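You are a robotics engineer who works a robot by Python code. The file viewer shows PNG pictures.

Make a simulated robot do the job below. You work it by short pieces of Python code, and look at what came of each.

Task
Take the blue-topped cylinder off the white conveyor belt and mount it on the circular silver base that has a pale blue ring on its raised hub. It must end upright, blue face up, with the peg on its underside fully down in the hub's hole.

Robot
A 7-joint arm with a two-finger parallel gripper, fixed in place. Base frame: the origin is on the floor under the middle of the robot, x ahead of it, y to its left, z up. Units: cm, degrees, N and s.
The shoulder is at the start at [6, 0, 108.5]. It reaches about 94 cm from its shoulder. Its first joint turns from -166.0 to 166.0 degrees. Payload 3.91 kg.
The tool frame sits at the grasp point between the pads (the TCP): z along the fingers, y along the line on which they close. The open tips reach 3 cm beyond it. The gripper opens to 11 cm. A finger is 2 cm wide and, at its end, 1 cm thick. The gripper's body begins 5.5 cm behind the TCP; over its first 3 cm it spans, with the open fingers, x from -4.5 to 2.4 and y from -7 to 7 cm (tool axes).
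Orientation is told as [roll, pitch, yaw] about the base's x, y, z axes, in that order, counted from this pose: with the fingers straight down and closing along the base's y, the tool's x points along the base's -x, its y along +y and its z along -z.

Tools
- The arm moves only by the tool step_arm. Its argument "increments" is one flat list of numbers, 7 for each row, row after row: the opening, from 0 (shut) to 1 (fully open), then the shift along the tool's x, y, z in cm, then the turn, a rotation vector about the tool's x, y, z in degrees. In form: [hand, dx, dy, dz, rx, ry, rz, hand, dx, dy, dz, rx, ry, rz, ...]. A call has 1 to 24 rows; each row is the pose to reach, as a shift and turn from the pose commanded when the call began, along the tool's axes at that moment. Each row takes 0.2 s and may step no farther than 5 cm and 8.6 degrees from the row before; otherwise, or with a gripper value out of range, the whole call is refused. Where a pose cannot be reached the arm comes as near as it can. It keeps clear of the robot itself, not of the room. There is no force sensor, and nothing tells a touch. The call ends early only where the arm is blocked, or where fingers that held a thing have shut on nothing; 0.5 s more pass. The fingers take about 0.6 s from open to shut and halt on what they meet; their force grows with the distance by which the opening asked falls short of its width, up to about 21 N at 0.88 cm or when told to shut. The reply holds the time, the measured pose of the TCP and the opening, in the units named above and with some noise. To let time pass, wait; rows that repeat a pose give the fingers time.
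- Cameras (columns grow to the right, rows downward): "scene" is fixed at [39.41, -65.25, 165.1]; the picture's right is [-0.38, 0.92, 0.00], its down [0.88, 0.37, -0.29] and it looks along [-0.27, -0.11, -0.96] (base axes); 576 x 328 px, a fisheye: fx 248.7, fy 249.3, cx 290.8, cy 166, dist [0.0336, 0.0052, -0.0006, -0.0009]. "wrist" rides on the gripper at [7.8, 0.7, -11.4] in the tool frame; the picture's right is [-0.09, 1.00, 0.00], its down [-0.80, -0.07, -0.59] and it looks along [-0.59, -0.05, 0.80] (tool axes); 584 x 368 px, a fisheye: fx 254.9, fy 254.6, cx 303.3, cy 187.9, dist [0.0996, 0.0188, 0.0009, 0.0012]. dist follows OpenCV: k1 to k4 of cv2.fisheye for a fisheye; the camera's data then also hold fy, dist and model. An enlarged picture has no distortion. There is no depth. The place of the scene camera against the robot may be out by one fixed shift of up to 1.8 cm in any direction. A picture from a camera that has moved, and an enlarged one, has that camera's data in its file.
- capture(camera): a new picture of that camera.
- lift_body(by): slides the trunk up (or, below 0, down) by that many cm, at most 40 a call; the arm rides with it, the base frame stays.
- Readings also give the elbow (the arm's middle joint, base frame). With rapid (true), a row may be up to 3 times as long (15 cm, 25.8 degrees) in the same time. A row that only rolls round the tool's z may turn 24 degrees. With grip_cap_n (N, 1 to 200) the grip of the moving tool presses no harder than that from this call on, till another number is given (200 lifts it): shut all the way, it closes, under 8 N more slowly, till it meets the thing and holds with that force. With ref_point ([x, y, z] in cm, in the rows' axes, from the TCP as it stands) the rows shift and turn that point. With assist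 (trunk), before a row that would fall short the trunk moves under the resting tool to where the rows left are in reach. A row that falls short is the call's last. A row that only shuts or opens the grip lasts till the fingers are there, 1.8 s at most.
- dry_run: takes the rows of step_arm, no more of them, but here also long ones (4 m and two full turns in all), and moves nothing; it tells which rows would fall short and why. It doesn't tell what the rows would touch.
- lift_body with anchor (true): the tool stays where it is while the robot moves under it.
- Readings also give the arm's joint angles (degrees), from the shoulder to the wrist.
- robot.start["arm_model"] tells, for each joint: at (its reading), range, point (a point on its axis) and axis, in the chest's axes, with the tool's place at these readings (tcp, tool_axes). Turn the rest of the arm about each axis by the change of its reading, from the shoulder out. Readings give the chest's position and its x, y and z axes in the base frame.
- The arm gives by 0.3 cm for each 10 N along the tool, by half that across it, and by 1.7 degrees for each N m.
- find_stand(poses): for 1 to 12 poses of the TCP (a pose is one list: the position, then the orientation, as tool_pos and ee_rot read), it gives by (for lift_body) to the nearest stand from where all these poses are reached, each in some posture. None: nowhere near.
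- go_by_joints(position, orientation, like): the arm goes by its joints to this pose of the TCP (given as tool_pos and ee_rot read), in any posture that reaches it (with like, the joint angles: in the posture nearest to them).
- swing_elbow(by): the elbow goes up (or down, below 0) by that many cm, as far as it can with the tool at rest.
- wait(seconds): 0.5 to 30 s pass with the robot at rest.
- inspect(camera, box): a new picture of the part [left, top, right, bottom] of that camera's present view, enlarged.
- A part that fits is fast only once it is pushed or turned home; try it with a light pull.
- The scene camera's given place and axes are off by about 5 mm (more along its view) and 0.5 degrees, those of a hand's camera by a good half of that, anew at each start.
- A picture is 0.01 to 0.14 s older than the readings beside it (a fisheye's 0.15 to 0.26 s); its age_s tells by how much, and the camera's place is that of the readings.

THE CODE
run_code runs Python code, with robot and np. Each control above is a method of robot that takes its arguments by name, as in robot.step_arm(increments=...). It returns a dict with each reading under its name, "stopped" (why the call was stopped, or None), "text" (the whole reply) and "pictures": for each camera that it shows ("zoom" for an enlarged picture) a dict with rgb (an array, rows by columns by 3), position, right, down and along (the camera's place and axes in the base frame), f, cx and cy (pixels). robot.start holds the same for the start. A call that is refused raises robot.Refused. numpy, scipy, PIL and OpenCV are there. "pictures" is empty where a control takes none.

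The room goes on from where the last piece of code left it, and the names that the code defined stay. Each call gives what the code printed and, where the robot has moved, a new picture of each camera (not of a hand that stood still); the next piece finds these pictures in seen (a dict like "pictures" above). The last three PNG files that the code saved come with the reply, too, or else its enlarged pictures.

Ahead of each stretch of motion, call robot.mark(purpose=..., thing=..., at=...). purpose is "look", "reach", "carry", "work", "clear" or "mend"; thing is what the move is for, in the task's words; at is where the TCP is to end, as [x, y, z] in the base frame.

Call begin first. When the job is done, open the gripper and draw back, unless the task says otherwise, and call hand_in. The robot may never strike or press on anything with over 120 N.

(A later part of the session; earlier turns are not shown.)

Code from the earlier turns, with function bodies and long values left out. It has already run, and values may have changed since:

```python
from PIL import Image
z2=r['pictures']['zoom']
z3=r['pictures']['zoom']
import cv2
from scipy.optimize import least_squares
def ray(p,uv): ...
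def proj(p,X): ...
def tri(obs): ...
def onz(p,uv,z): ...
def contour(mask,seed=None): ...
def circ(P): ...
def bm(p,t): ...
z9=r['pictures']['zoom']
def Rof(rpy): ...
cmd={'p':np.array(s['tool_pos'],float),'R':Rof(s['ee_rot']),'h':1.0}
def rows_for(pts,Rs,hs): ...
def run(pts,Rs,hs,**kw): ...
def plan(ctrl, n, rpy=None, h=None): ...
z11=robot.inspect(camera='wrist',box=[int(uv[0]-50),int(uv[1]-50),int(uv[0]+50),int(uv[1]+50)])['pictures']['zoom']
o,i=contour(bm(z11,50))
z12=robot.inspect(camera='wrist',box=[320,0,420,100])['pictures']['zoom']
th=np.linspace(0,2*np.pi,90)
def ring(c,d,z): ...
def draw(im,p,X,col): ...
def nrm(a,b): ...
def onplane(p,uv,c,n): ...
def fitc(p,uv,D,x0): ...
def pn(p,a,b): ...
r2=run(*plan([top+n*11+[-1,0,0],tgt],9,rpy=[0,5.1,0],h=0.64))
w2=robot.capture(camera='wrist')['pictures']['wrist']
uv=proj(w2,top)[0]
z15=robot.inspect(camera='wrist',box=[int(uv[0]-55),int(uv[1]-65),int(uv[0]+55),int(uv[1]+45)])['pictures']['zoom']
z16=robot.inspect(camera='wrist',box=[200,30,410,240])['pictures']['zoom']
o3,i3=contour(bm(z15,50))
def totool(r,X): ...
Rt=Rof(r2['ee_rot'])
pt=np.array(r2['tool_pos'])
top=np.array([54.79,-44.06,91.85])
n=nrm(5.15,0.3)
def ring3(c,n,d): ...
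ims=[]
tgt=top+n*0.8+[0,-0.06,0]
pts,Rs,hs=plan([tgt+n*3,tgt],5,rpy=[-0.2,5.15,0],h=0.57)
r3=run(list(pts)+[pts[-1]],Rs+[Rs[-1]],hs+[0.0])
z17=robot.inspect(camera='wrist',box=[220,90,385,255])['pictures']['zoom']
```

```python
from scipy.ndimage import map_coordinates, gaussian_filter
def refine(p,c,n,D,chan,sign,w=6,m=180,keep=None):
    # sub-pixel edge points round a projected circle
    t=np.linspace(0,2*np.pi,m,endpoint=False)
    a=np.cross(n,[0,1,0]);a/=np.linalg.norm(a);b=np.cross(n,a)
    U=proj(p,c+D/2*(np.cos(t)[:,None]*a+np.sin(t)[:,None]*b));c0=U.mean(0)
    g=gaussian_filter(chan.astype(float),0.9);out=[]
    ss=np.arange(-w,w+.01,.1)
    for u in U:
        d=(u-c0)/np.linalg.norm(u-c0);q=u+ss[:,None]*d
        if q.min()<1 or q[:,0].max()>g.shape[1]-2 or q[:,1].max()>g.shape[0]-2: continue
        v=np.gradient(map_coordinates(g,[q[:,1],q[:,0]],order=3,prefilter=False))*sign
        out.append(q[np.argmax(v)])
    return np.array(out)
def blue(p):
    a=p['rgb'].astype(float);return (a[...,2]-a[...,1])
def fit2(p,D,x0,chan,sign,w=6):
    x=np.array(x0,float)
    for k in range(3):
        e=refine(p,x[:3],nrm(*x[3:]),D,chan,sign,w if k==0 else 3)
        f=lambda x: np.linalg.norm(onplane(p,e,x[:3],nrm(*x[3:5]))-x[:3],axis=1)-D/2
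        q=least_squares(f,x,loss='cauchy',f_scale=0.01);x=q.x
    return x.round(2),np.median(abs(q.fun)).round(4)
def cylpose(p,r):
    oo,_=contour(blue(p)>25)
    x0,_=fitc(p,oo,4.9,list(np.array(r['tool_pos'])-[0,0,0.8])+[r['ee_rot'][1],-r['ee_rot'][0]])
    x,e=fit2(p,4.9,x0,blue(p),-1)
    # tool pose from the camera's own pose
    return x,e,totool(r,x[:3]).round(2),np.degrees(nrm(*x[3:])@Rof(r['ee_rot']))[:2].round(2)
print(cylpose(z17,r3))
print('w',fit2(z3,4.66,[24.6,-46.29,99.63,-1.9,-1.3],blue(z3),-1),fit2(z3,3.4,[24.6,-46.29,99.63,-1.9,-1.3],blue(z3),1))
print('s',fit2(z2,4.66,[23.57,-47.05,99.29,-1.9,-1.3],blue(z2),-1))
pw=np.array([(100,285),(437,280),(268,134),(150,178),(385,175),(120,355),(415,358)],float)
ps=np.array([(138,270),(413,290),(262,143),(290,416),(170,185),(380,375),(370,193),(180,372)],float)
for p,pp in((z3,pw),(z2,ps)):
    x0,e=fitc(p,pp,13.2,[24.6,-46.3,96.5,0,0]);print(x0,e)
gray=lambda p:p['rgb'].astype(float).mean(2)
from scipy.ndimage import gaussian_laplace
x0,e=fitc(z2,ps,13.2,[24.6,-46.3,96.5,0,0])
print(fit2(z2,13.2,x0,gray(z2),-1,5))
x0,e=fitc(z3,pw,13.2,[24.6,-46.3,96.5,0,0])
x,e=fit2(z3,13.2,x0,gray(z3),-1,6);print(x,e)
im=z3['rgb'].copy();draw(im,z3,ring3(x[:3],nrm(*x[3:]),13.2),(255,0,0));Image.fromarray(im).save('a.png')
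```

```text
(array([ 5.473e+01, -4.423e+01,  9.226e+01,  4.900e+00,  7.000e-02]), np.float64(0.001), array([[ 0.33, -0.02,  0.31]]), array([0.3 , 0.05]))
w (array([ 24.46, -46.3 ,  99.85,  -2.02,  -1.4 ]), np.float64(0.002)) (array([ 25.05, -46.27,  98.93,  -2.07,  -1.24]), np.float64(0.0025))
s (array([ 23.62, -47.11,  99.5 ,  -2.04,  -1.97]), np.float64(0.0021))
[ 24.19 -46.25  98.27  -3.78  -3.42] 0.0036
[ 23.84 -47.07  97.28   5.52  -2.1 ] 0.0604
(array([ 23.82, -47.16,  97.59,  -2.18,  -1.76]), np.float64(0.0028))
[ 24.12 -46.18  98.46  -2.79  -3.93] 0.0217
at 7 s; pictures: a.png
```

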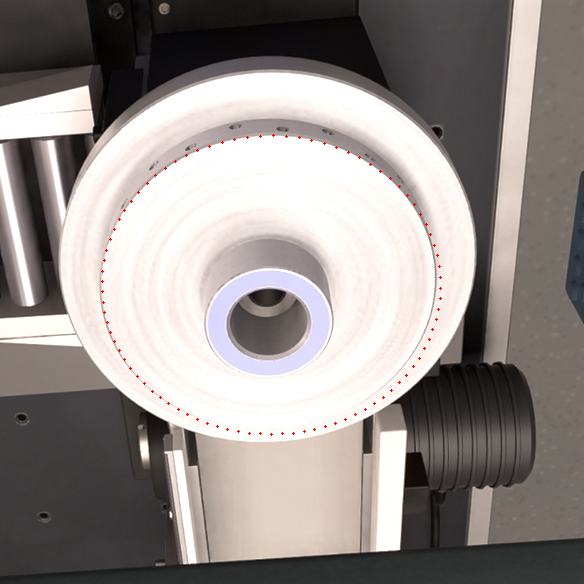

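```python
for D in (4.85,4.9,4.95,5.0,5.05):
    print(D,[fit2(p,D,fitc(p,contour(blue(p)>25)[0],D,[54.8,-44,92,5,0])[0],blue(p),-1)[0].tolist() for p in (z11,z15,z17)])
nh=nrm(-2.05,-1.55); hub=np.array([24.7,-46.3,99.6])
rpyh=[1.55,-2.05,0]
print(-Rof(rpyh)[:,2],nh)
tgt=hub+nh*9.3+[3.6,0,0]
P=plan([cmd['p']+n*16,(48,-45,112),tgt],16,rpy=rpyh)
print(np.round(P[0],1))
robot.mark(purpose='carry',thing='blue-topped cylinder',at=[float(x) for x in tgt.round(1)])
r4=run(*P)
z18=robot.inspect(camera='wrist',box=[245,95,360,210])['pictures']['zoom']
z19=robot.inspect(camera='wrist',box=[245,25,345,125])['pictures']['zoom']
print(cylpose(z18,r4))
```

```text
4.85 [[54.49, -44.06, 92.36, 5.01, 0.25], [54.68, -44.06, 92.08, 5.09, 0.38], [54.67, -44.23, 92.38, 4.9, 0.07]]
4.9 [[54.69, -44.04, 92.08, 5.01, 0.25], [54.75, -44.07, 91.89, 5.09, 0.38], [54.73, -44.23, 92.26, 4.9, 0.07]]
4.95 [[54.89, -44.03, 91.81, 5.0, 0.25], [54.82, -44.07, 91.71, 5.09, 0.39], [54.8, -44.24, 92.13, 4.89, 0.07]]
5.0 [[55.09, -44.02, 91.53, 5.0, 0.25], [54.89, -44.08, 91.53, 5.09, 0.38], [54.86, -44.25, 92.0, 4.89, 0.07]]
5.05 [[55.28, -44.01, 91.26, 5.0, 0.25], [54.96, -44.09, 91.34, 5.09, 0.39], [54.93, -44.26, 91.87, 4.9, 0.07]]
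[-0.03575853 -0.0270493   0.99899433] [-0.03575854 -0.027032    0.99899479]
[[ 54.9 -44.1  93.1]
 [ 55.  -44.1  94.3]
 [ 55.  -44.1  96.3]
 [ 54.9 -44.1  98.8]
 [ 54.3 -44.2 101.7]
 [ 53.  -44.4 104.7]
 [ 50.5 -44.6 107.2]
 [ 47.3 -44.9 108.9]
 [ 43.8 -45.2 109.7]
 [ 40.3 -45.6 109.9]
 [ 37.  -45.8 109.9]
 [ 34.  -46.1 109.7]
 [ 31.5 -46.3 109.4]
 [ 29.6 -46.4 109.1]
 [ 28.4 -46.5 109. ]
 [ 28.  -46.6 108.9]]
time_s: 9.9
tool_pos: [38.65, -45.62, 110.29]
ee_rot: [1.1, -0.4, 0.2]
width: 0.0
joint angles: [65.0, 30.8, 15.5, 80.6, -7.3, 70.2, -49.3]
elbow: [16.29, -19.81, 139.23]
joints allow a turn about the tool's z of: [260.0, -160.0]
trunk travel left (down, up): [-53.1, 7.9]
chest position: [-0.03, 0.02, 108.6]
chest axes: [[1.0, -0.0002, 0.0007], [0.0002, 1.0, 0.0001], [-0.0007, -0.0001, 1.0]]
stopped in row 11: the held thing left the tool; the commanded pose is now the measured one
STOPPED stopped in row 11: the held thing left the tool; the commanded pose is now the measured one
Traceback (most recent call last):
  File "code11", line 23, in fit2
    q=least_squares(f,x,loss='cauchy',f_scale=0.01);x=q.x
  File "code11", line 22, in <lambda>
    f=lambda x: np.linalg.norm(onplane(p,e,x[:3],nrm(*x[3:5]))-x[:3],axis=1)-D/2
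                               ~~~~~~~^^^^^^^^^^^^^^^^^^^^^^^^
  File "code7", line 5, in onplane
    d=ray(p,uv);t=((c-p['position'])@n)/(d@n);return p['position']+d*t[:,None]
  File "code2", line 11, in ray
    n=(uv-[p['cx'],p['cy']])/p['f']
       ~~^~~~~~~~~~~~~~~~~~
ValueError: operands could not be broadcast together with shapes (1,0) (2,)
at 10 s; pictures: scene, wrist, 030_zoom.png, 031_zoom.png
```

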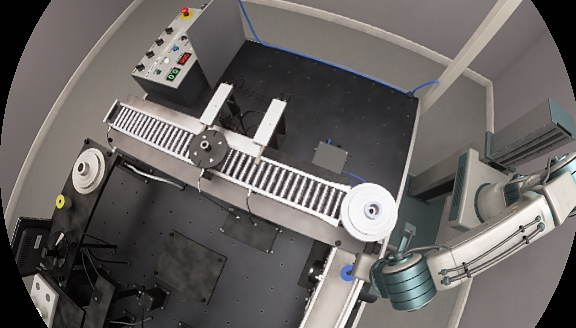

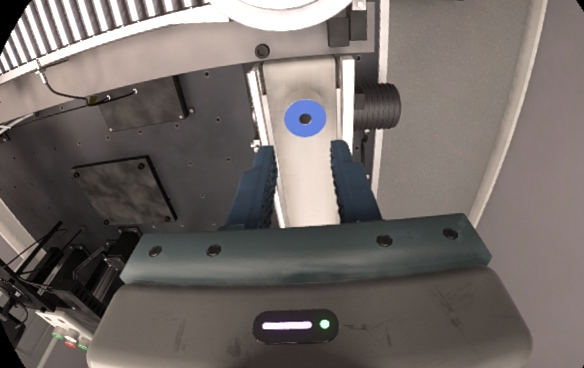

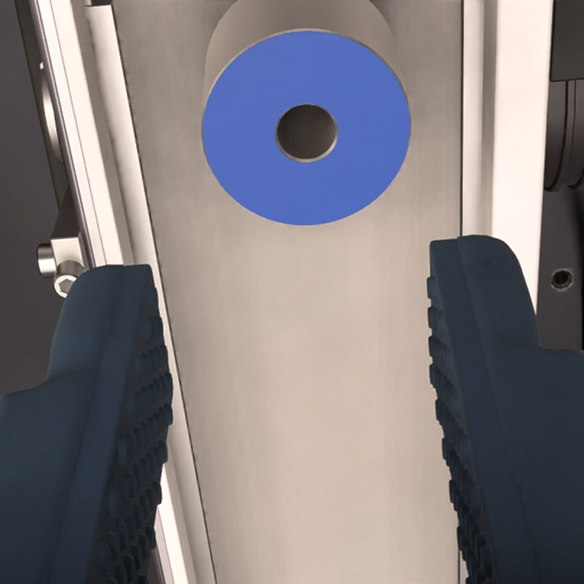

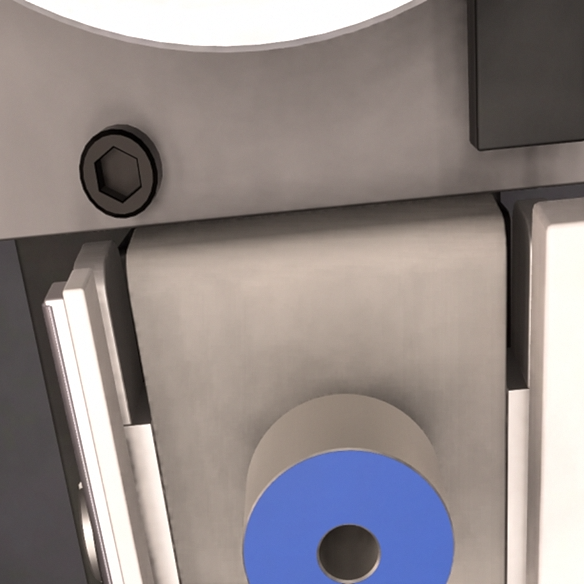

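```python
cmd.update(p=np.array(r4['tool_pos'],float),R=Rof(r4['ee_rot']),h=0.0)
q=robot.capture(camera='wrist');print(q['text']);w4=q['pictures']['wrist'];print(w4['age_s'],z18['age_s'])
Image.fromarray(w4['rgb']).save('a.png')
z20=robot.inspect(camera='wrist',box=[255,60,355,160])['pictures']['zoom'];Image.fromarray(z20['rgb']).save('b.png')
z21=robot.inspect(camera='scene',box=[315,240,385,310])['pictures']['zoom'];Image.fromarray(z21['rgb']).save('c.png')
for p in (z18,z20):
    print(fit2(p,4.93,fitc(p,contour(blue(p)>25)[0],4.93,[44,-45,93,5,0])[0],blue(p),-1))
print(rows_for(*P)[::7])
```

```text
taken
0.216 0.216
(array([ 41.94, -45.38,  93.27,   4.28,   0.2 ]), np.float64(0.0011))
(array([ 41.93, -45.37,  93.28,   4.25,   0.18]), np.float64(0.0011))
[0.0, 0.0, 0.0, 0.0, 0.0, 0.0, 0.0, 0.0, 0.0, 0.0, 0.0, 0.0, 0.0, 0.0, 0.0, 0.0]
at 10 s; pictures: a.png, b.png, c.png
```

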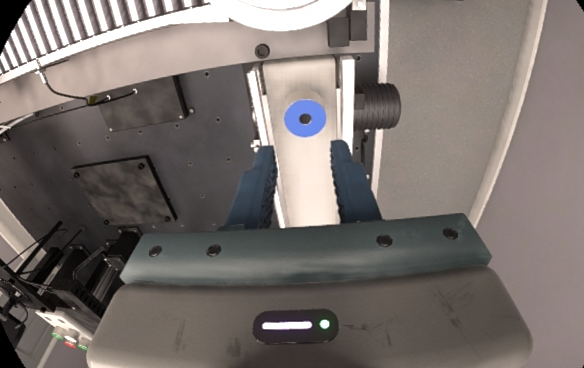

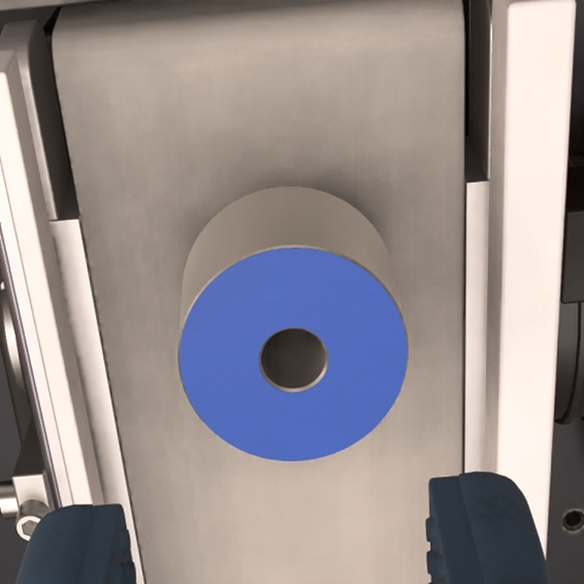

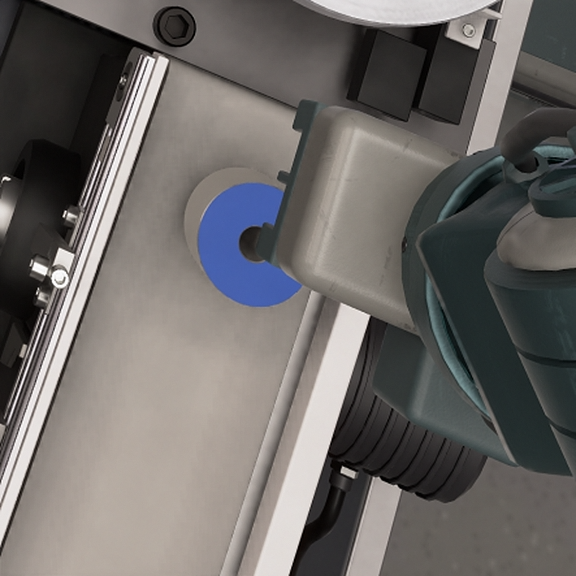

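```python
top=np.array([41.94,-45.38,93.0]); n=nrm(5.05,0.3)
tgt=top+n*5.8
robot.mark(purpose='mend',thing='blue-topped cylinder',at=[float(x) for x in tgt.round(1)])
pts,Rs,hs=plan([top+n*11,tgt],8,rpy=[-0.2,5.05,0],h=0.62)
hs=[min(0.62,0.62*(k+1)/4) for k in range(8)]
r5=run(pts,Rs,hs)
z22=robot.inspect(camera='wrist',box=[200,30,410,240])['pictures']['zoom']
z23=robot.inspect(camera='wrist',box=[247,74,357,184])['pictures']['zoom']
p=z23;print(fit2(p,4.93,fitc(p,contour(blue(p)>25)[0],4.93,[42,-45,93,5,0])[0],blue(p),-1))
```

```text
time_s: 11.8
tool_pos: [42.64, -45.35, 98.64]
ee_rot: [-0.2, 5.0, 0.2]
width: 6.77
joint angles: [57.1, 41.6, 11.6, 81.5, -13.2, 61.4, -41.6]
elbow: [21.95, -23.25, 134.69]
joints allow a turn about the tool's z of: [260.0, -150.0]
trunk travel left (down, up): [-53.1, 7.9]
chest position: [0.02, -0.11, 108.54]
chest axes: [[1.0, 0.0, -0.0001], [0.0, 1.0, 0.0001], [0.0001, -0.0001, 1.0]]
(array([ 43.42, -45.19,  92.96,   4.88,   0.22]), np.float64(0.0006))
at 12 s; pictures: scene, wrist, 037_zoom.png, 038_zoom.png
```

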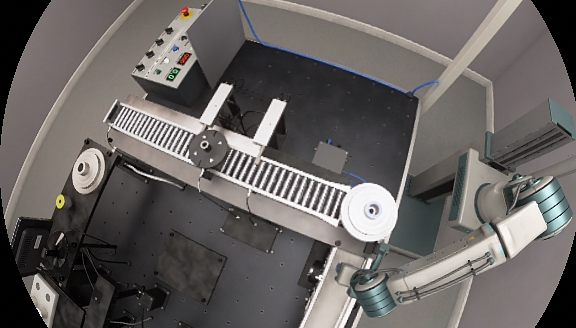

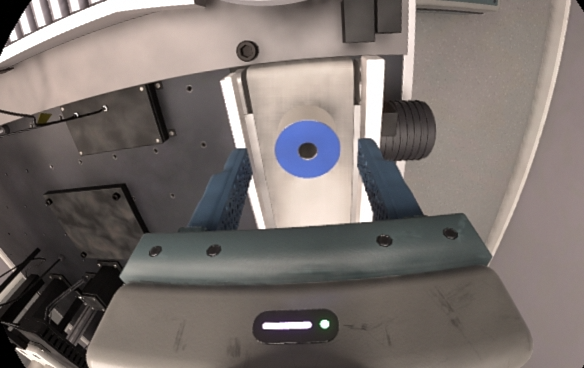

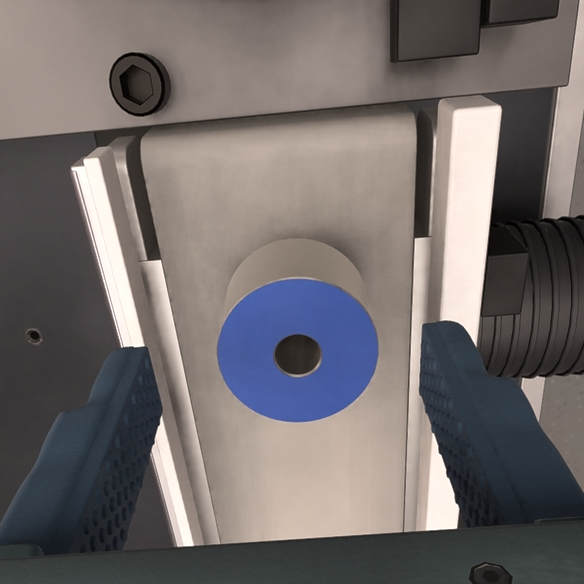

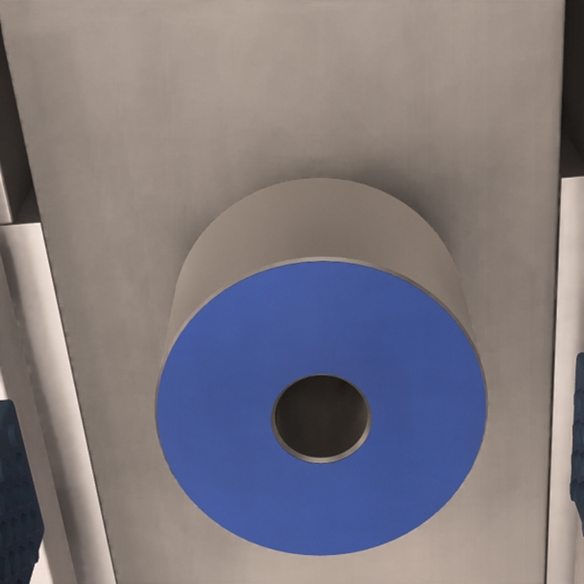

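```python
print('scene check',onz(z21,[(257,244)],92.96)+[1.2,0.87,0])
top=np.array([43.42,-45.19,92.96]); n=nrm(4.95,0.25)
print('rails',onplane(z22,[(441,300),(135,330)],top-n*2.5,n).round(2))
tgt=top-n*0.25+[-0.05,-0.03,0]
robot.mark(purpose='mend',thing='blue-topped cylinder',at=[float(x) for x in tgt.round(1)])
pts,Rs,hs=plan([tgt+n*4.5,tgt],6,rpy=[-0.2,4.95,0],h=0.545)
hs=[0.59,0.56]+[0.545]*4
r6=run(list(pts)+[pts[-1]],Rs+[Rs[-1]],hs+[0.0])
z24=robot.inspect(camera='wrist',box=[220,90,385,255])['pictures']['zoom']
print(cylpose(z24,r6))
```

```text
scene check [[ 43.41963862 -45.19175958  92.96      ]]
rails [[ 42.88 -40.33  90.48]
 [ 43.07 -50.75  90.51]]
time_s: 14.3
tool_pos: [43.4, -45.11, 92.6]
ee_rot: [-0.2, 5.0, 0.2]
width: 4.89
joint angles: [55.6, 46.9, 10.5, 82.4, -14.0, 55.3, -39.9]
elbow: [23.66, -24.75, 131.82]
joints allow a turn about the tool's z of: [260.0, -160.0]
trunk travel left (down, up): [-53.1, 7.9]
chest position: [0.01, -0.11, 108.54]
chest axes: [[1.0, 0.0, 0.0], [0.0, 1.0, 0.0001], [0.0, -0.0001, 1.0]]
(array([ 43.41, -45.15,  93.12,   4.79,   0.27]), np.float64(0.001), array([[ 0.04, -0.04, -0.52]]), array([0.21, 0.05]))
at 14 s; pictures: scene, wrist, 041_zoom.png
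```

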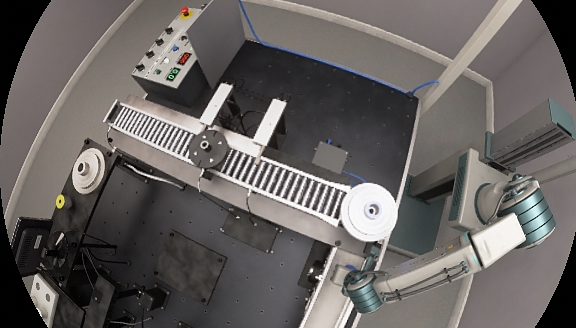

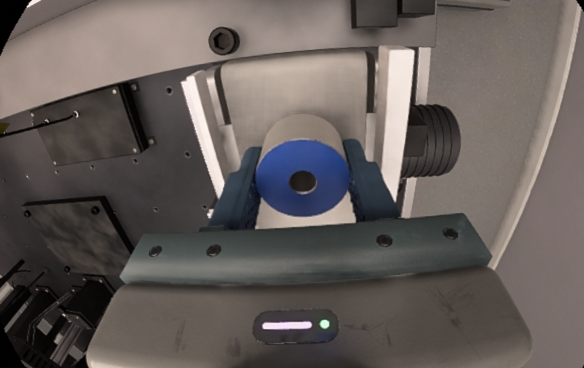

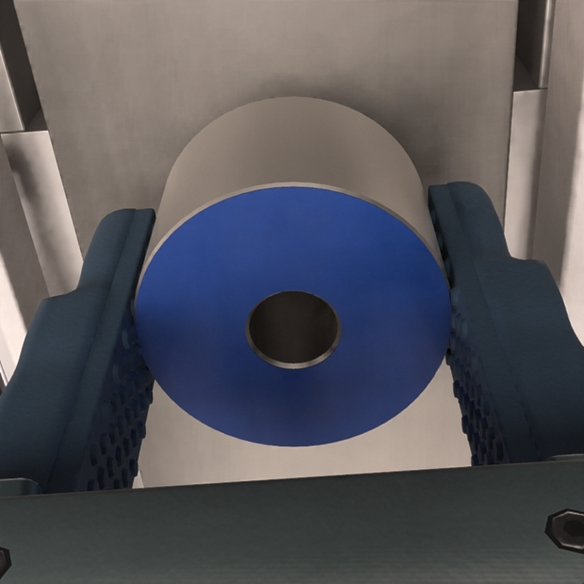

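```python
tgt=hub+nh*7.7+[3.5,0,0]
P=plan([cmd['p']+n*12,(41,-45.5,109.5),tgt],20,rpy=rpyh)
robot.mark(purpose='carry',thing='blue-topped cylinder',at=[float(x) for x in tgt.round(1)])
r7=run(*P)
z25=robot.inspect(camera='wrist',box=[245,105,360,220])['pictures']['zoom']
z26=robot.inspect(camera='wrist',box=[245,25,355,135])['pictures']['zoom']
if not r7['stopped']: print(cylpose(z25,r7))
```

```text
time_s: 18.5
tool_pos: [28.04, -46.36, 107.25]
ee_rot: [1.5, -1.9, 0.1]
width: 4.89
joint angles: [76.2, 25.3, 14.2, 94.7, -4.1, 61.3, -61.4]
elbow: [11.71, -18.75, 141.55]
joints allow a turn about the tool's z of: [280.0, -160.0]
trunk travel left (down, up): [-53.1, 7.9]
chest position: [0.02, -0.12, 108.59]
chest axes: [[1.0, 0.0, -0.0001], [0.0, 1.0, 0.0002], [0.0001, -0.0002, 1.0]]
(array([ 27.84, -46.53, 107.66,  -2.13,  -1.52]), np.float64(0.0011), array([[ 0.19, -0.16, -0.42]]), array([ 0.23, -0.02]))
at 19 s; pictures: scene, wrist, 044_zoom.png, 045_zoom.png
```

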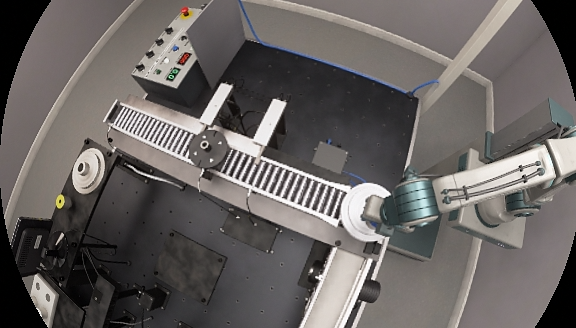

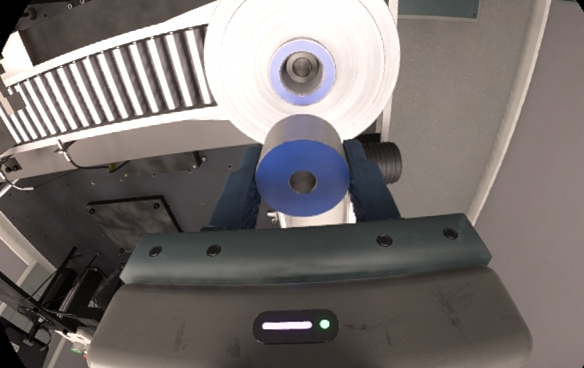

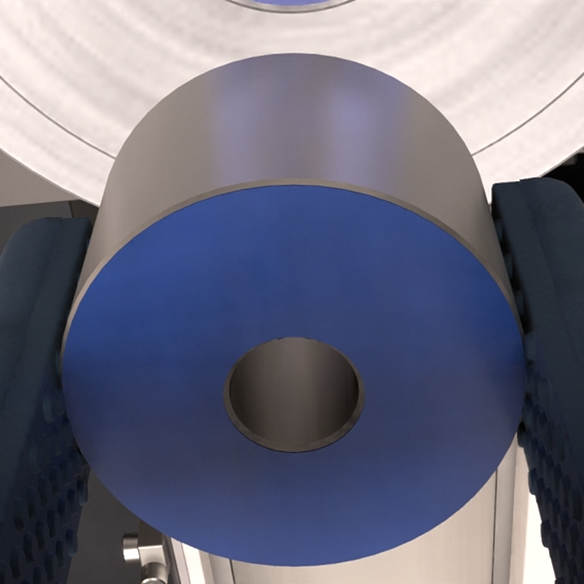

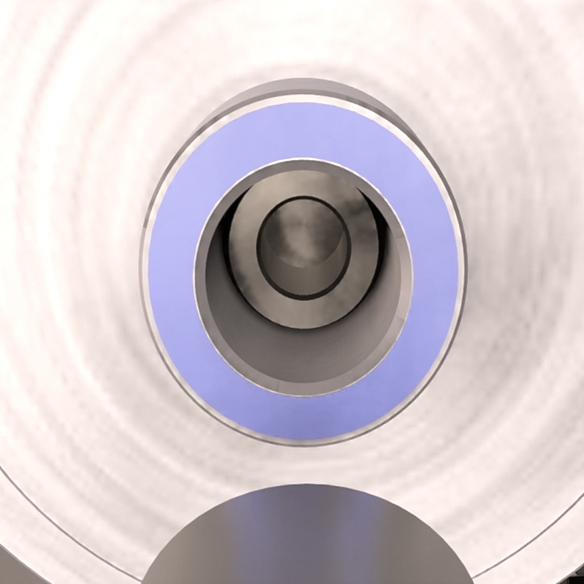

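```python
r8=robot.wait(seconds=0.5);print(r8['text'],cmd['p'])
z27=robot.inspect(camera='wrist',box=[245,105,360,220])['pictures']['zoom']
z28=robot.inspect(camera='wrist',box=[245,25,355,135])['pictures']['zoom']
print(cylpose(z27,r8))
for p,r in((z24,r6),(z25,r7),(z27,r8),(z17,r3),(z16,r2)): print('cam in tool',totool(r,p['position']).round(2))
print('cam vs cmd',(z27['position']-cmd['p'])@cmd['R'])
def hubfit(p,D):
    oo,ii=contour(blue(p)>15)
    c=onz(p,oo,99.6).mean(0)
    x0,_=fitc(p,oo,D,list(c)+[-2,-1.5])
    return fit2(p,D,x0,blue(p),-1)
for D in (4.6,4.65,4.7,4.75):
    print(D,[hubfit(p,D)[0].tolist() for p in (z3,z26,z28)])
x=hubfit(z28,4.68)[0]
print('hole',np.linalg.norm(np.diff(onplane(z28,[(205,277),(401,277)],x[:3]-nh*.15,nh),axis=0)),'chamfer',np.linalg.norm(np.diff(onplane(z28,[(195,277),(411,277)],x[:3],nh),axis=0)),'outer',np.linalg.norm(np.diff(onplane(z28,[(139,272),(467,272)],x[:3]-nh*.1,nh),axis=0)))
```

```text
time_s: 19.0
tool_pos: [28.03, -46.38, 107.28]
ee_rot: [1.5, -1.9, 0.1]
width: 4.89
joint angles: [76.2, 25.3, 14.2, 94.6, -4.1, 61.4, -61.4]
elbow: [11.4, -18.73, 141.66]
trunk travel left (down, up): [-53.1, 7.9]
chest position: [0.02, -0.12, 108.59]
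chest axes: [[1.0, 0.0, -0.0001], [0.0, 1.0, 0.0002], [0.0001, -0.0002, 1.0]] [ 27.92465921 -46.50814644 107.29225991]
(array([ 27.84, -46.56, 107.7 ,  -2.1 ,  -1.51]), np.float64(0.001), array([[ 0.18, -0.17, -0.43]]), array([ 0.2 , -0.01]))
cam in tool [[  7.68   0.66 -11.35]]
cam in tool [[  7.82   0.52 -11.25]]
cam in tool [[  7.81   0.52 -11.26]]
cam in tool [[  7.69   0.72 -11.53]]
cam in tool [[  7.92   0.78 -11.46]]
cam vs cmd [  7.67644213   0.64285623 -11.2562813 ]
4.6 [[24.17, -46.31, 100.3, -2.02, -1.4], [24.18, -46.05, 99.77, -2.12, -1.29], [24.37, -46.1, 99.96, -2.16, -1.28]]
4.65 [[24.41, -46.3, 99.93, -2.01, -1.4], [24.23, -46.05, 99.57, -2.12, -1.28], [24.42, -46.1, 99.76, -2.16, -1.27]]
4.7 [[24.66, -46.29, 99.55, -2.02, -1.4], [24.28, -46.05, 99.37, -2.12, -1.28], [24.47, -46.1, 99.56, -2.16, -1.27]]
4.75 [[24.9, -46.28, 99.17, -2.01, -1.4], [24.33, -46.05, 99.17, -2.11, -1.27], [24.52, -46.1, 99.36, -2.15, -1.27]]
hole 2.955943990225392 chamfer 3.2317685829905582 outer 4.922002382129634
at 19 s; pictures: scene, wrist, 048_zoom.png, 049_zoom.png
```

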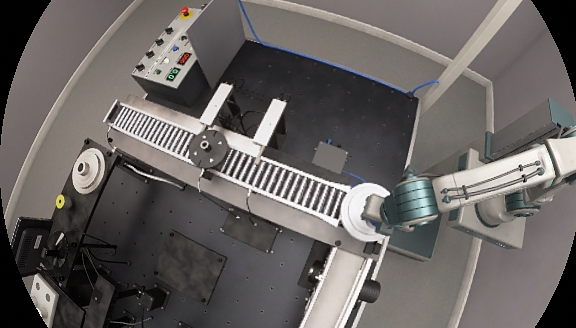

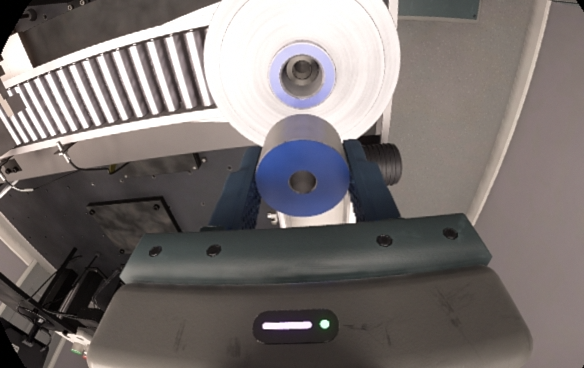

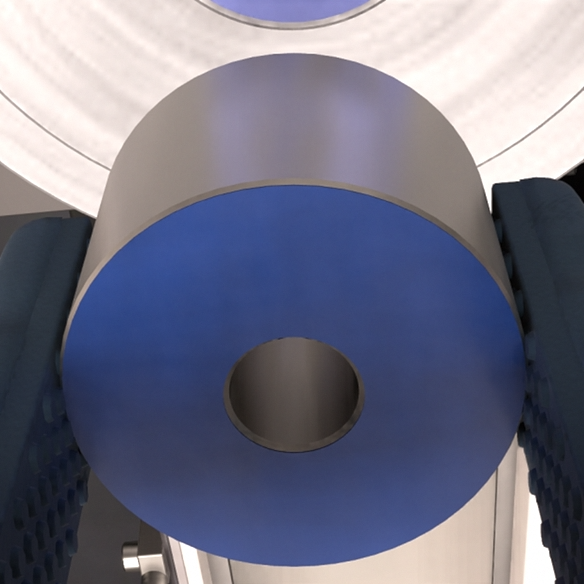

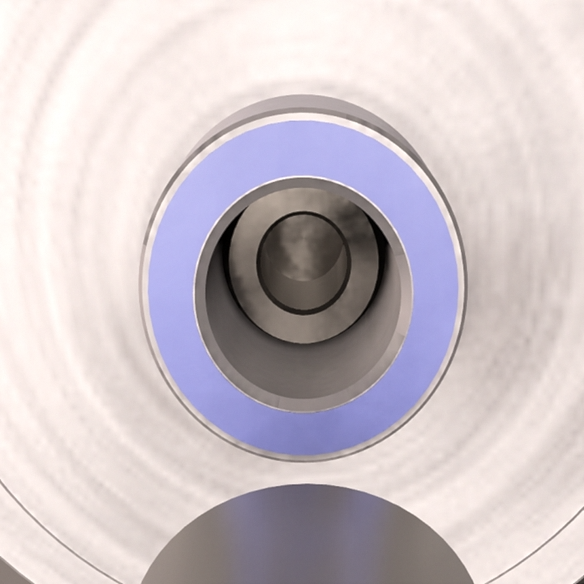

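```python
hub=np.array([24.48,-46.10,99.52]); nh=nrm(-2.13,-1.32)
ct=cylpose(z27,r8)[0][:3]
off=cmd['R'].T@(ct-cmd['p']);print(off)
rpyh=[1.36,-2.08,0]
def tcp_for(h): return hub+nh*h-Rof(rpyh)@off
tgt=tcp_for(6.4)
robot.mark(purpose='carry',thing='blue-topped cylinder',at=[float(x) for x in tgt.round(1)])
r9=run(*plan([tcp_for(7.8),tgt],6,rpy=rpyh))
r9=robot.wait(seconds=0.5);print(r9['tool_pos'],r9['ee_rot'],cmd['p'])
z29=robot.inspect(camera='wrist',box=[245,105,360,220])['pictures']['zoom']
z30=robot.inspect(camera='wrist',box=[255,70,355,170])['pictures']['zoom']
z31=robot.inspect(camera='wrist',box=[190,10,420,240])['pictures']['zoom']
print(cylpose(z29,r9))
```

```text
[ 0.0700195  -0.04073065 -0.41175993]
time_s: 20.5
tool_pos: [24.36, -46.33, 105.53]
ee_rot: [1.5, -1.9, 0.1]
width: 4.89
joint angles: [79.6, 24.0, 13.2, 99.6, -3.5, 57.7, -65.6]
elbow: [10.3, -18.42, 141.65]
joints allow a turn about the tool's z of: [290.0, -150.0]
trunk travel left (down, up): [-53.1, 7.9]
chest position: [0.01, -0.13, 108.59]
chest axes: [[1.0, 0.0, 0.0], [0.0, 1.0, 0.0003], [0.0, -0.0003, 1.0]]
[24.39, -46.32, 105.55] [1.5, -1.9, 0.1] [ 24.3270734  -46.19683857 105.5060179 ]
(array([ 24.18, -46.21, 106.1 ,  -2.11,  -1.55]), np.float64(0.001), array([[ 0.19,  0.12, -0.55]]), array([ 0.21, -0.05]))
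at 21 s; pictures: scene, wrist, 053_zoom.png, 054_zoom.png, 055_zoom.png
```

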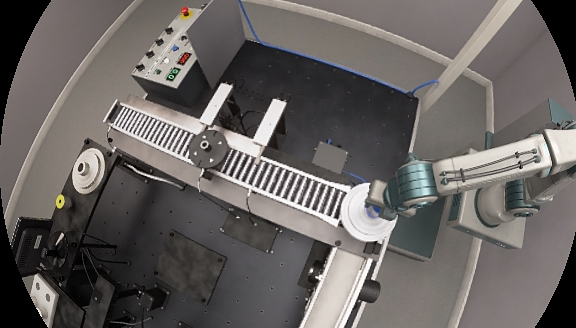

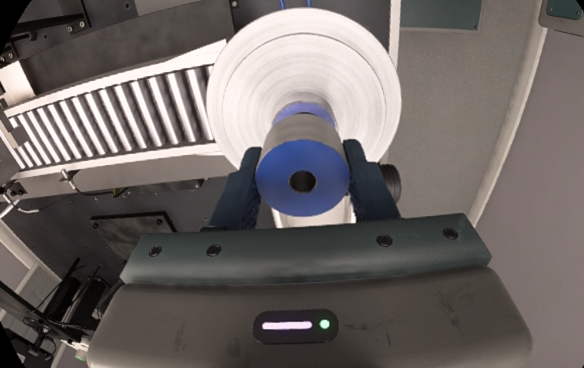

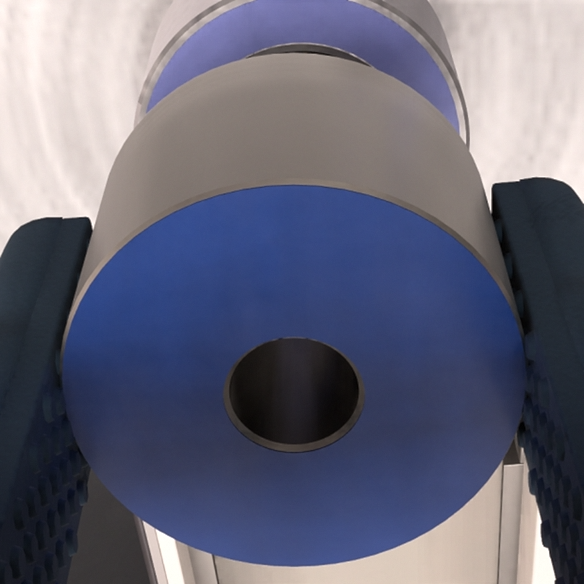

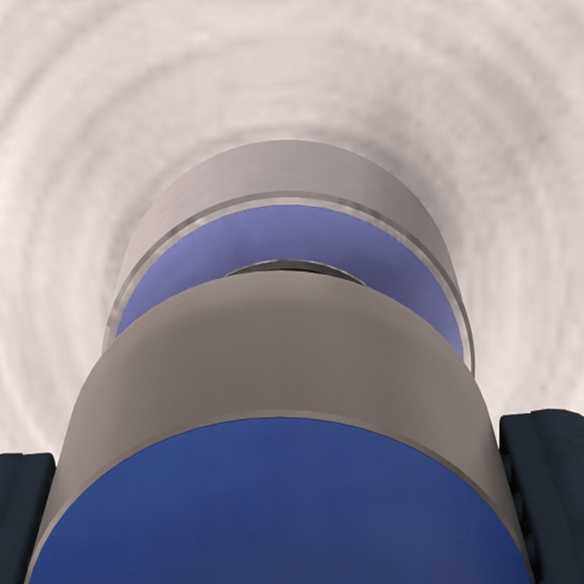

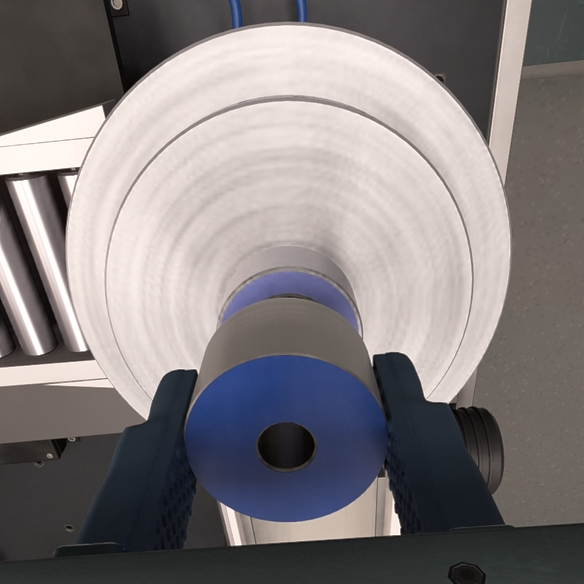

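```python
cp=cylpose(z29,r9)[0];nc=nrm(*cp[3:])
e=refine(z30,hub,nh,4.7,blue(z30),-1,w=14,m=360)
e=e[(e[:,1]<322)&(e[:,0]<290)|(e[:,1]<345)&(e[:,0]>=290)]
for D in (4.65,4.7,4.77):
    f=lambda x: np.linalg.norm(onplane(z30,e,x,nh)-x,axis=1)-D/2
    q=least_squares(f,hub,loss='cauchy',f_scale=0.01)
    pegxy=cp[:3]-nc*(cp[2]-q.x[2])
    print(D,q.x.round(2),np.median(abs(q.fun)).round(4),'hub-peg',(q.x-pegxy).round(3),'h',cp[2]-q.x[2])
im=z30['rgb'].copy()
for u in e: cv2.circle(im,(int(round(u[0])),int(round(u[1]))),1,(255,0,0),-1)
Image.fromarray(im).save('a.png')
z32=robot.inspect(camera='scene',box=[340,180,400,240])['pictures']['zoom'];Image.fromarray(z32['rgb']).save('b.png')
```

```text
4.65 [ 24.45 -45.95  99.88] 0.0013 hub-peg [ 0.038  0.091 -0.006] h 6.21969826460689
4.7 [ 24.54 -45.95  99.7 ] 0.0014 hub-peg [ 0.12   0.085 -0.007] h 6.40032861044881
4.77 [ 24.66 -45.95  99.45] 0.0014 hub-peg [ 0.235  0.077 -0.007] h 6.653210570516819
at 21 s; pictures: a.png, b.png
```

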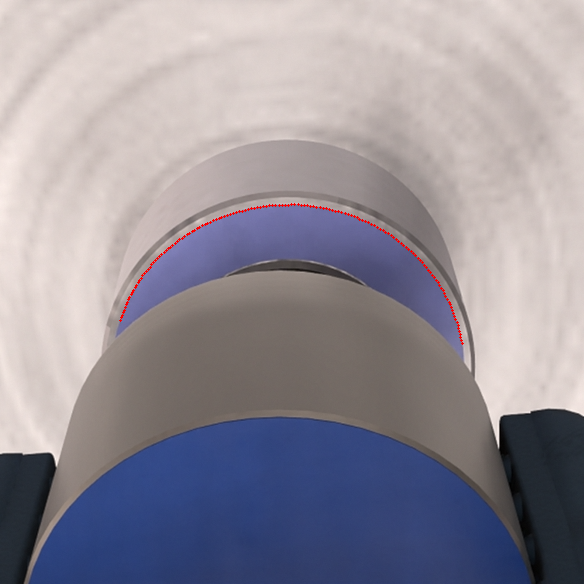

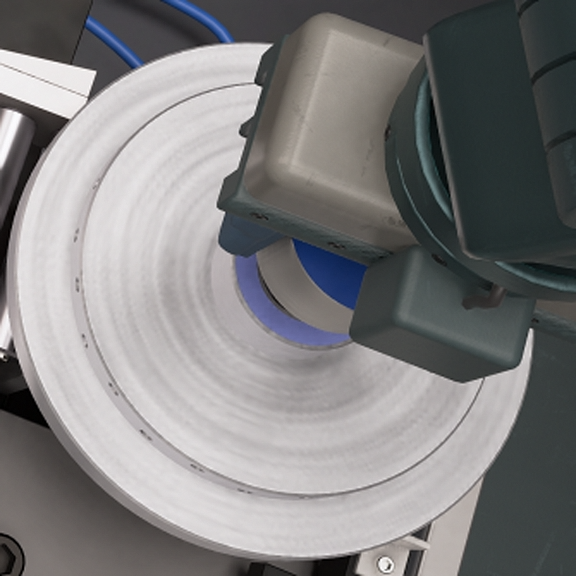

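```python
def discfit(p,x0,D=13.3,w=10):
    x=np.array(x0,float);g=gaussian_laplace(gray(p),1.0)
    for k in range(3):
        t=np.linspace(0,2*np.pi,240,endpoint=False)
        a=np.cross(nh,[0,1,0]);a/=np.linalg.norm(a);b=np.cross(nh,a)
        X=x+D/2*(np.cos(t)[:,None]*a+np.sin(t)[:,None]*b);X=X[X[:,0]<x[0]-0.3]
        U=proj(p,X);c0=proj(p,x)[0];e=[];ss=np.arange(-w,w+.01,.1)
        for u in U:
            d=(u-c0)/np.linalg.norm(u-c0);q=u+ss[:,None]*d
            e.append(q[np.argmax(map_coordinates(g,[q[:,1],q[:,0]],order=3,prefilter=False))])
        e=np.array(e)
        q=least_squares(lambda x: np.linalg.norm(onplane(p,e,x,nh)-x,axis=1)-D/2,x,loss='cauchy',f_scale=0.03);x=q.x;w=4
    return x,np.median(abs(q.fun))
d0,e_=discfit(z31,np.array([24.54,-45.95,99.7])-nh*2.3);print(d0,e_)
def rel(c,d): v=c-d;h=v@nh;return round(h,2),(v-h*nh).round(2)
print(rel(cp[:3],d0))
def check(r):
    a=robot.inspect(camera='wrist',box=[245,105,360,220])['pictures']['zoom']
    b=robot.inspect(camera='wrist',box=[185,10,425,250])['pictures']['zoom']
    c=cylpose(a,r)[0];d,e=discfit(b,d0)
    print('cyl',c,'in cam',(np.array([a['right'],a['down'],a['along']])@(c[:3]-a['position'])).round(2),'disc',d.round(2),round(e,3),'rel',rel(c[:3],d),'cmd',cmd['p'].round(2))
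    return a,b
print((np.array([z29['right'],z29['down'],z29['along']])@(cp[:3]-z29['position'])).round(2))
p_over=cmd['p']+[0.11,0.085,0]
tgt=p_over-nh*1.7
robot.mark(purpose='carry',thing='blue-topped cylinder',at=[float(x) for x in tgt.round(1)])
r10=run(*plan([p_over,p_over-nh*0.5,tgt],6))
r10=robot.wait(seconds=0.5)
a,b=check(r10)
```

```text
[ 24.50636459 -45.8949737   97.59266454] 0.0026763287839424166
(np.float64(8.52), array([-0.01, -0.12, -0.  ]))
[-0.02 -0.29 13.26]
time_s: 22.7
tool_pos: [24.62, -46.05, 103.79]
ee_rot: [1.5, -1.9, 0.1]
width: 4.89
joint angles: [79.1, 25.3, 13.0, 101.0, -3.8, 55.1, -65.2]
elbow: [10.73, -19.07, 141.41]
joints allow a turn about the tool's z of: [290.0, -150.0]
trunk travel left (down, up): [-53.1, 7.9]
chest position: [0.01, -0.12, 108.59]
chest axes: [[1.0, 0.0, 0.0], [0.0, 1.0, 0.0002], [0.0, -0.0002, 1.0]]
cyl [ 24.4  -46.12 104.2   -2.11  -1.51] in cam [-0.03 -0.28 13.26] disc [ 24.51 -45.98  97.52] 0.003 rel (np.float64(6.68), array([0.14, 0.01, 0.01])) cmd [ 24.5  -46.07 103.81]
at 23 s; pictures: scene, wrist, 060_zoom.png, 061_zoom.png
```

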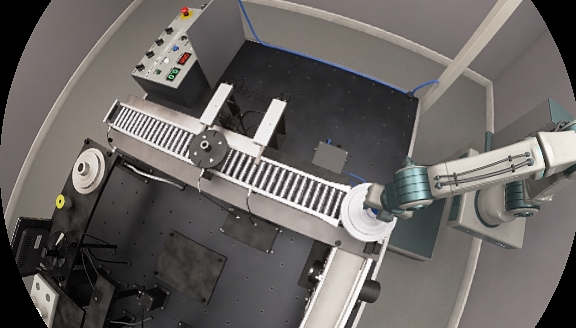

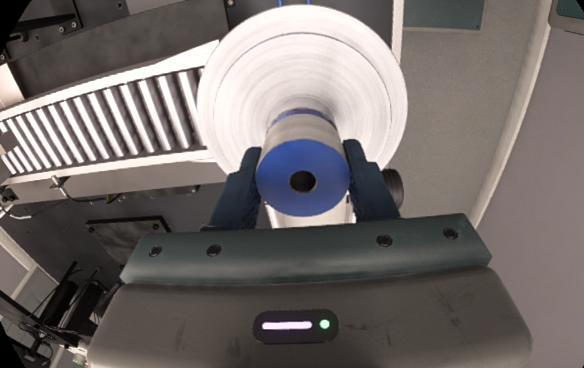

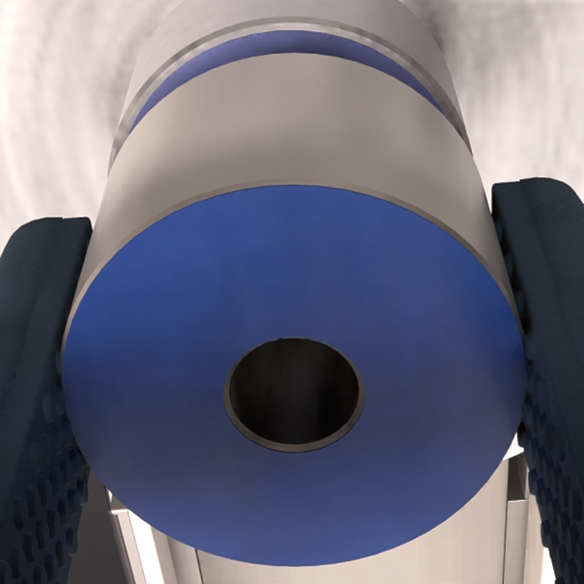

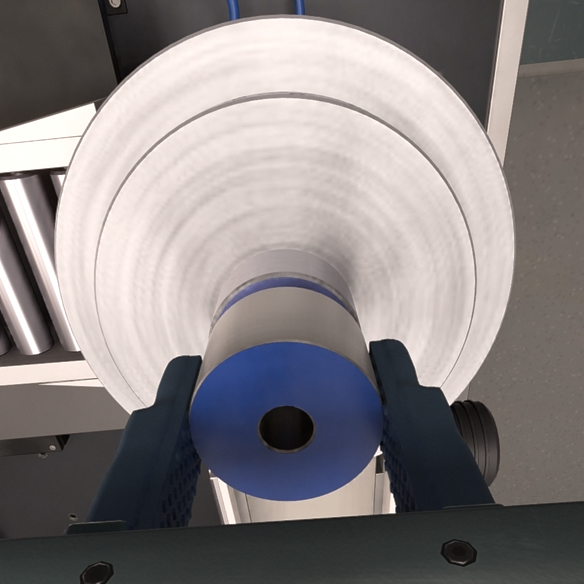

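```python
tgt=cmd['p']-nh*1.65+[-0.03,0,0]
robot.mark(purpose='work',thing='blue-topped cylinder',at=[float(x) for x in tgt.round(1)])
r11=run(*plan([tgt],6))
r11=robot.wait(seconds=0.5)
a,b=check(r11)
z33=robot.inspect(camera='scene',box=[345,185,400,240])['pictures']['zoom']
```

```text
time_s: 24.5
tool_pos: [24.77, -46.09, 102.74]
ee_rot: [1.4, -2.0, 0.1]
width: 4.89
joint angles: [78.8, 26.2, 12.8, 101.6, -4.0, 53.5, -65.0]
elbow: [10.7, -19.28, 141.36]
joints allow a turn about the tool's z of: [290.0, -150.0]
trunk travel left (down, up): [-53.1, 7.9]
chest position: [-0.05, 0.04, 108.58]
chest axes: [[1.0, -0.0001, 0.0004], [0.0001, 1.0, -0.0005], [-0.0004, 0.0005, 1.0]]
cyl [ 24.55 -46.16 103.29  -2.25  -1.29] in cam [-0.02 -0.28 13.27] disc [ 24.57 -45.99  97.61] 0.004 rel (np.float64(5.67), array([ 0.19, -0.04,  0.01])) cmd [ 24.53 -46.03 102.16]
at 25 s; pictures: scene, wrist, 065_zoom.png, 066_zoom.png, 067_zoom.png
```

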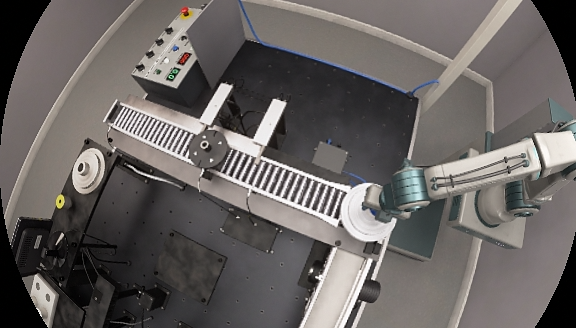

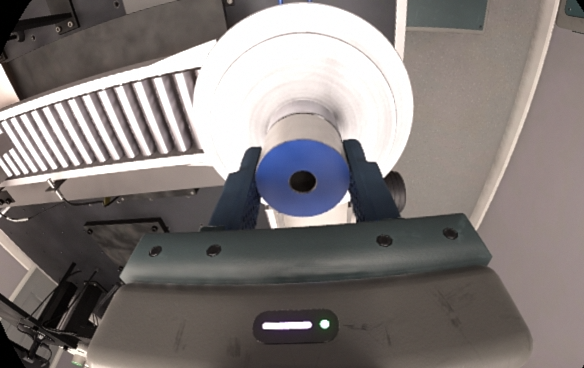

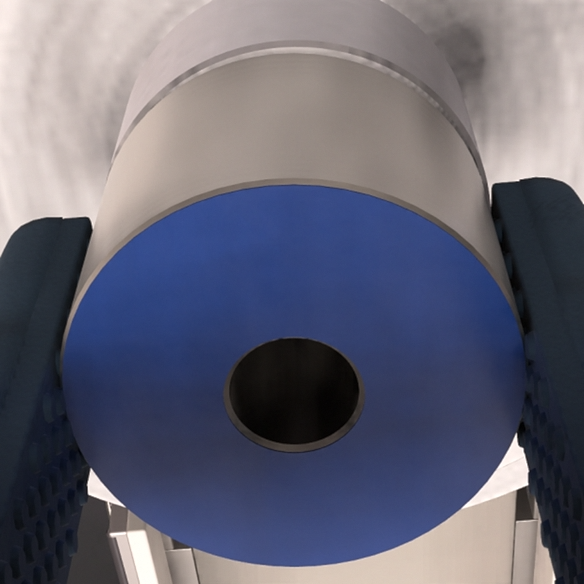

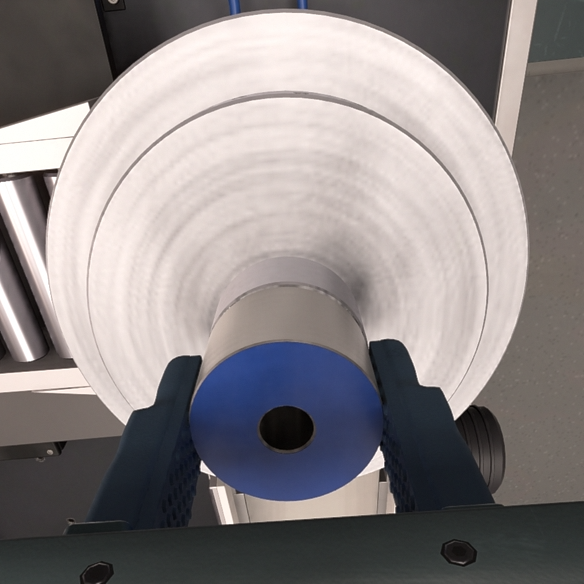

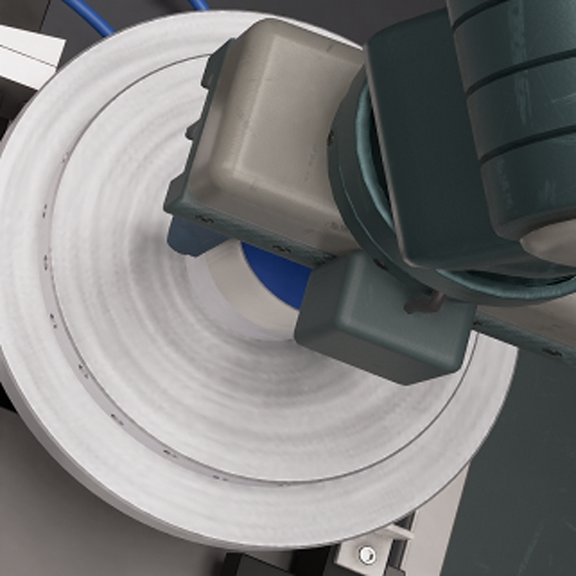

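```python
z34=robot.inspect(camera='wrist',box=[258,85,348,175])['pictures']['zoom']
cp=cylpose(a,r11)[0];nc=nrm(*cp[3:])
im=cv2.resize(z34['rgb'],None,fx=2,fy=2,interpolation=cv2.INTER_CUBIC)
Image.fromarray(im[150:900]).save('a.png')
z35=robot.inspect(camera='scene',box=[358,200,386,226])['pictures']['zoom']
g=z35['rgb'].astype(float);Image.fromarray(np.clip((g-90)*2.2,0,255).astype(np.uint8)).save('b.png')
# profile along the near side
for L in np.arange(3.2,4.3,0.1):
    u=proj(z34,cp[:3]-nc*L+np.cross(nc,[0,1,0])*2.5)[0]
    print(round(L,1),u.round(1),z34['rgb'][int(round(u[1])),int(round(u[0]))])
x=hubfit(z28,4.7)[0]
for rr in np.arange(2.3,2.6,0.025):
    u=proj(z28,x[:3]+np.cross(nrm(*x[3:]),[1,0,0])*rr)[0]
    print(round(rr,3),z28['rgb'][int(round(u[1])),int(round(u[0]))],end=';')
```

```text
3.2 [267.9 207.8] [136 124 118]
3.3 [268.1 204. ] [137 126 120]
3.4 [268.2 200.2] [137 127 121]
3.5 [268.3 196.4] [176 166 161]
3.6 [268.5 192.7] [193 181 176]
3.7 [268.6 189. ] [141 130 128]
3.8 [268.7 185.3] [140 129 126]
3.9 [268.8 181.7] [165 155 154]
4.0 [268.9 178.1] [163 152 153]
4.1 [269.1 174.6] [159 150 149]
4.2 [269.2 171.1] [160 150 150]
2.3 [167 168 229];2.325 [168 168 226];2.35 [171 167 214];2.375 [216 205 213];2.4 [225 213 209];2.425 [233 220 215];2.45 [165 153 150];2.475 [122 112 111];2.5 [144 133 132];2.525 [185 173 170];2.55 [184 172 168];2.575 [186 174 170];2.6 [188 177 173];
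at 25 s; pictures: a.png, b.png
```

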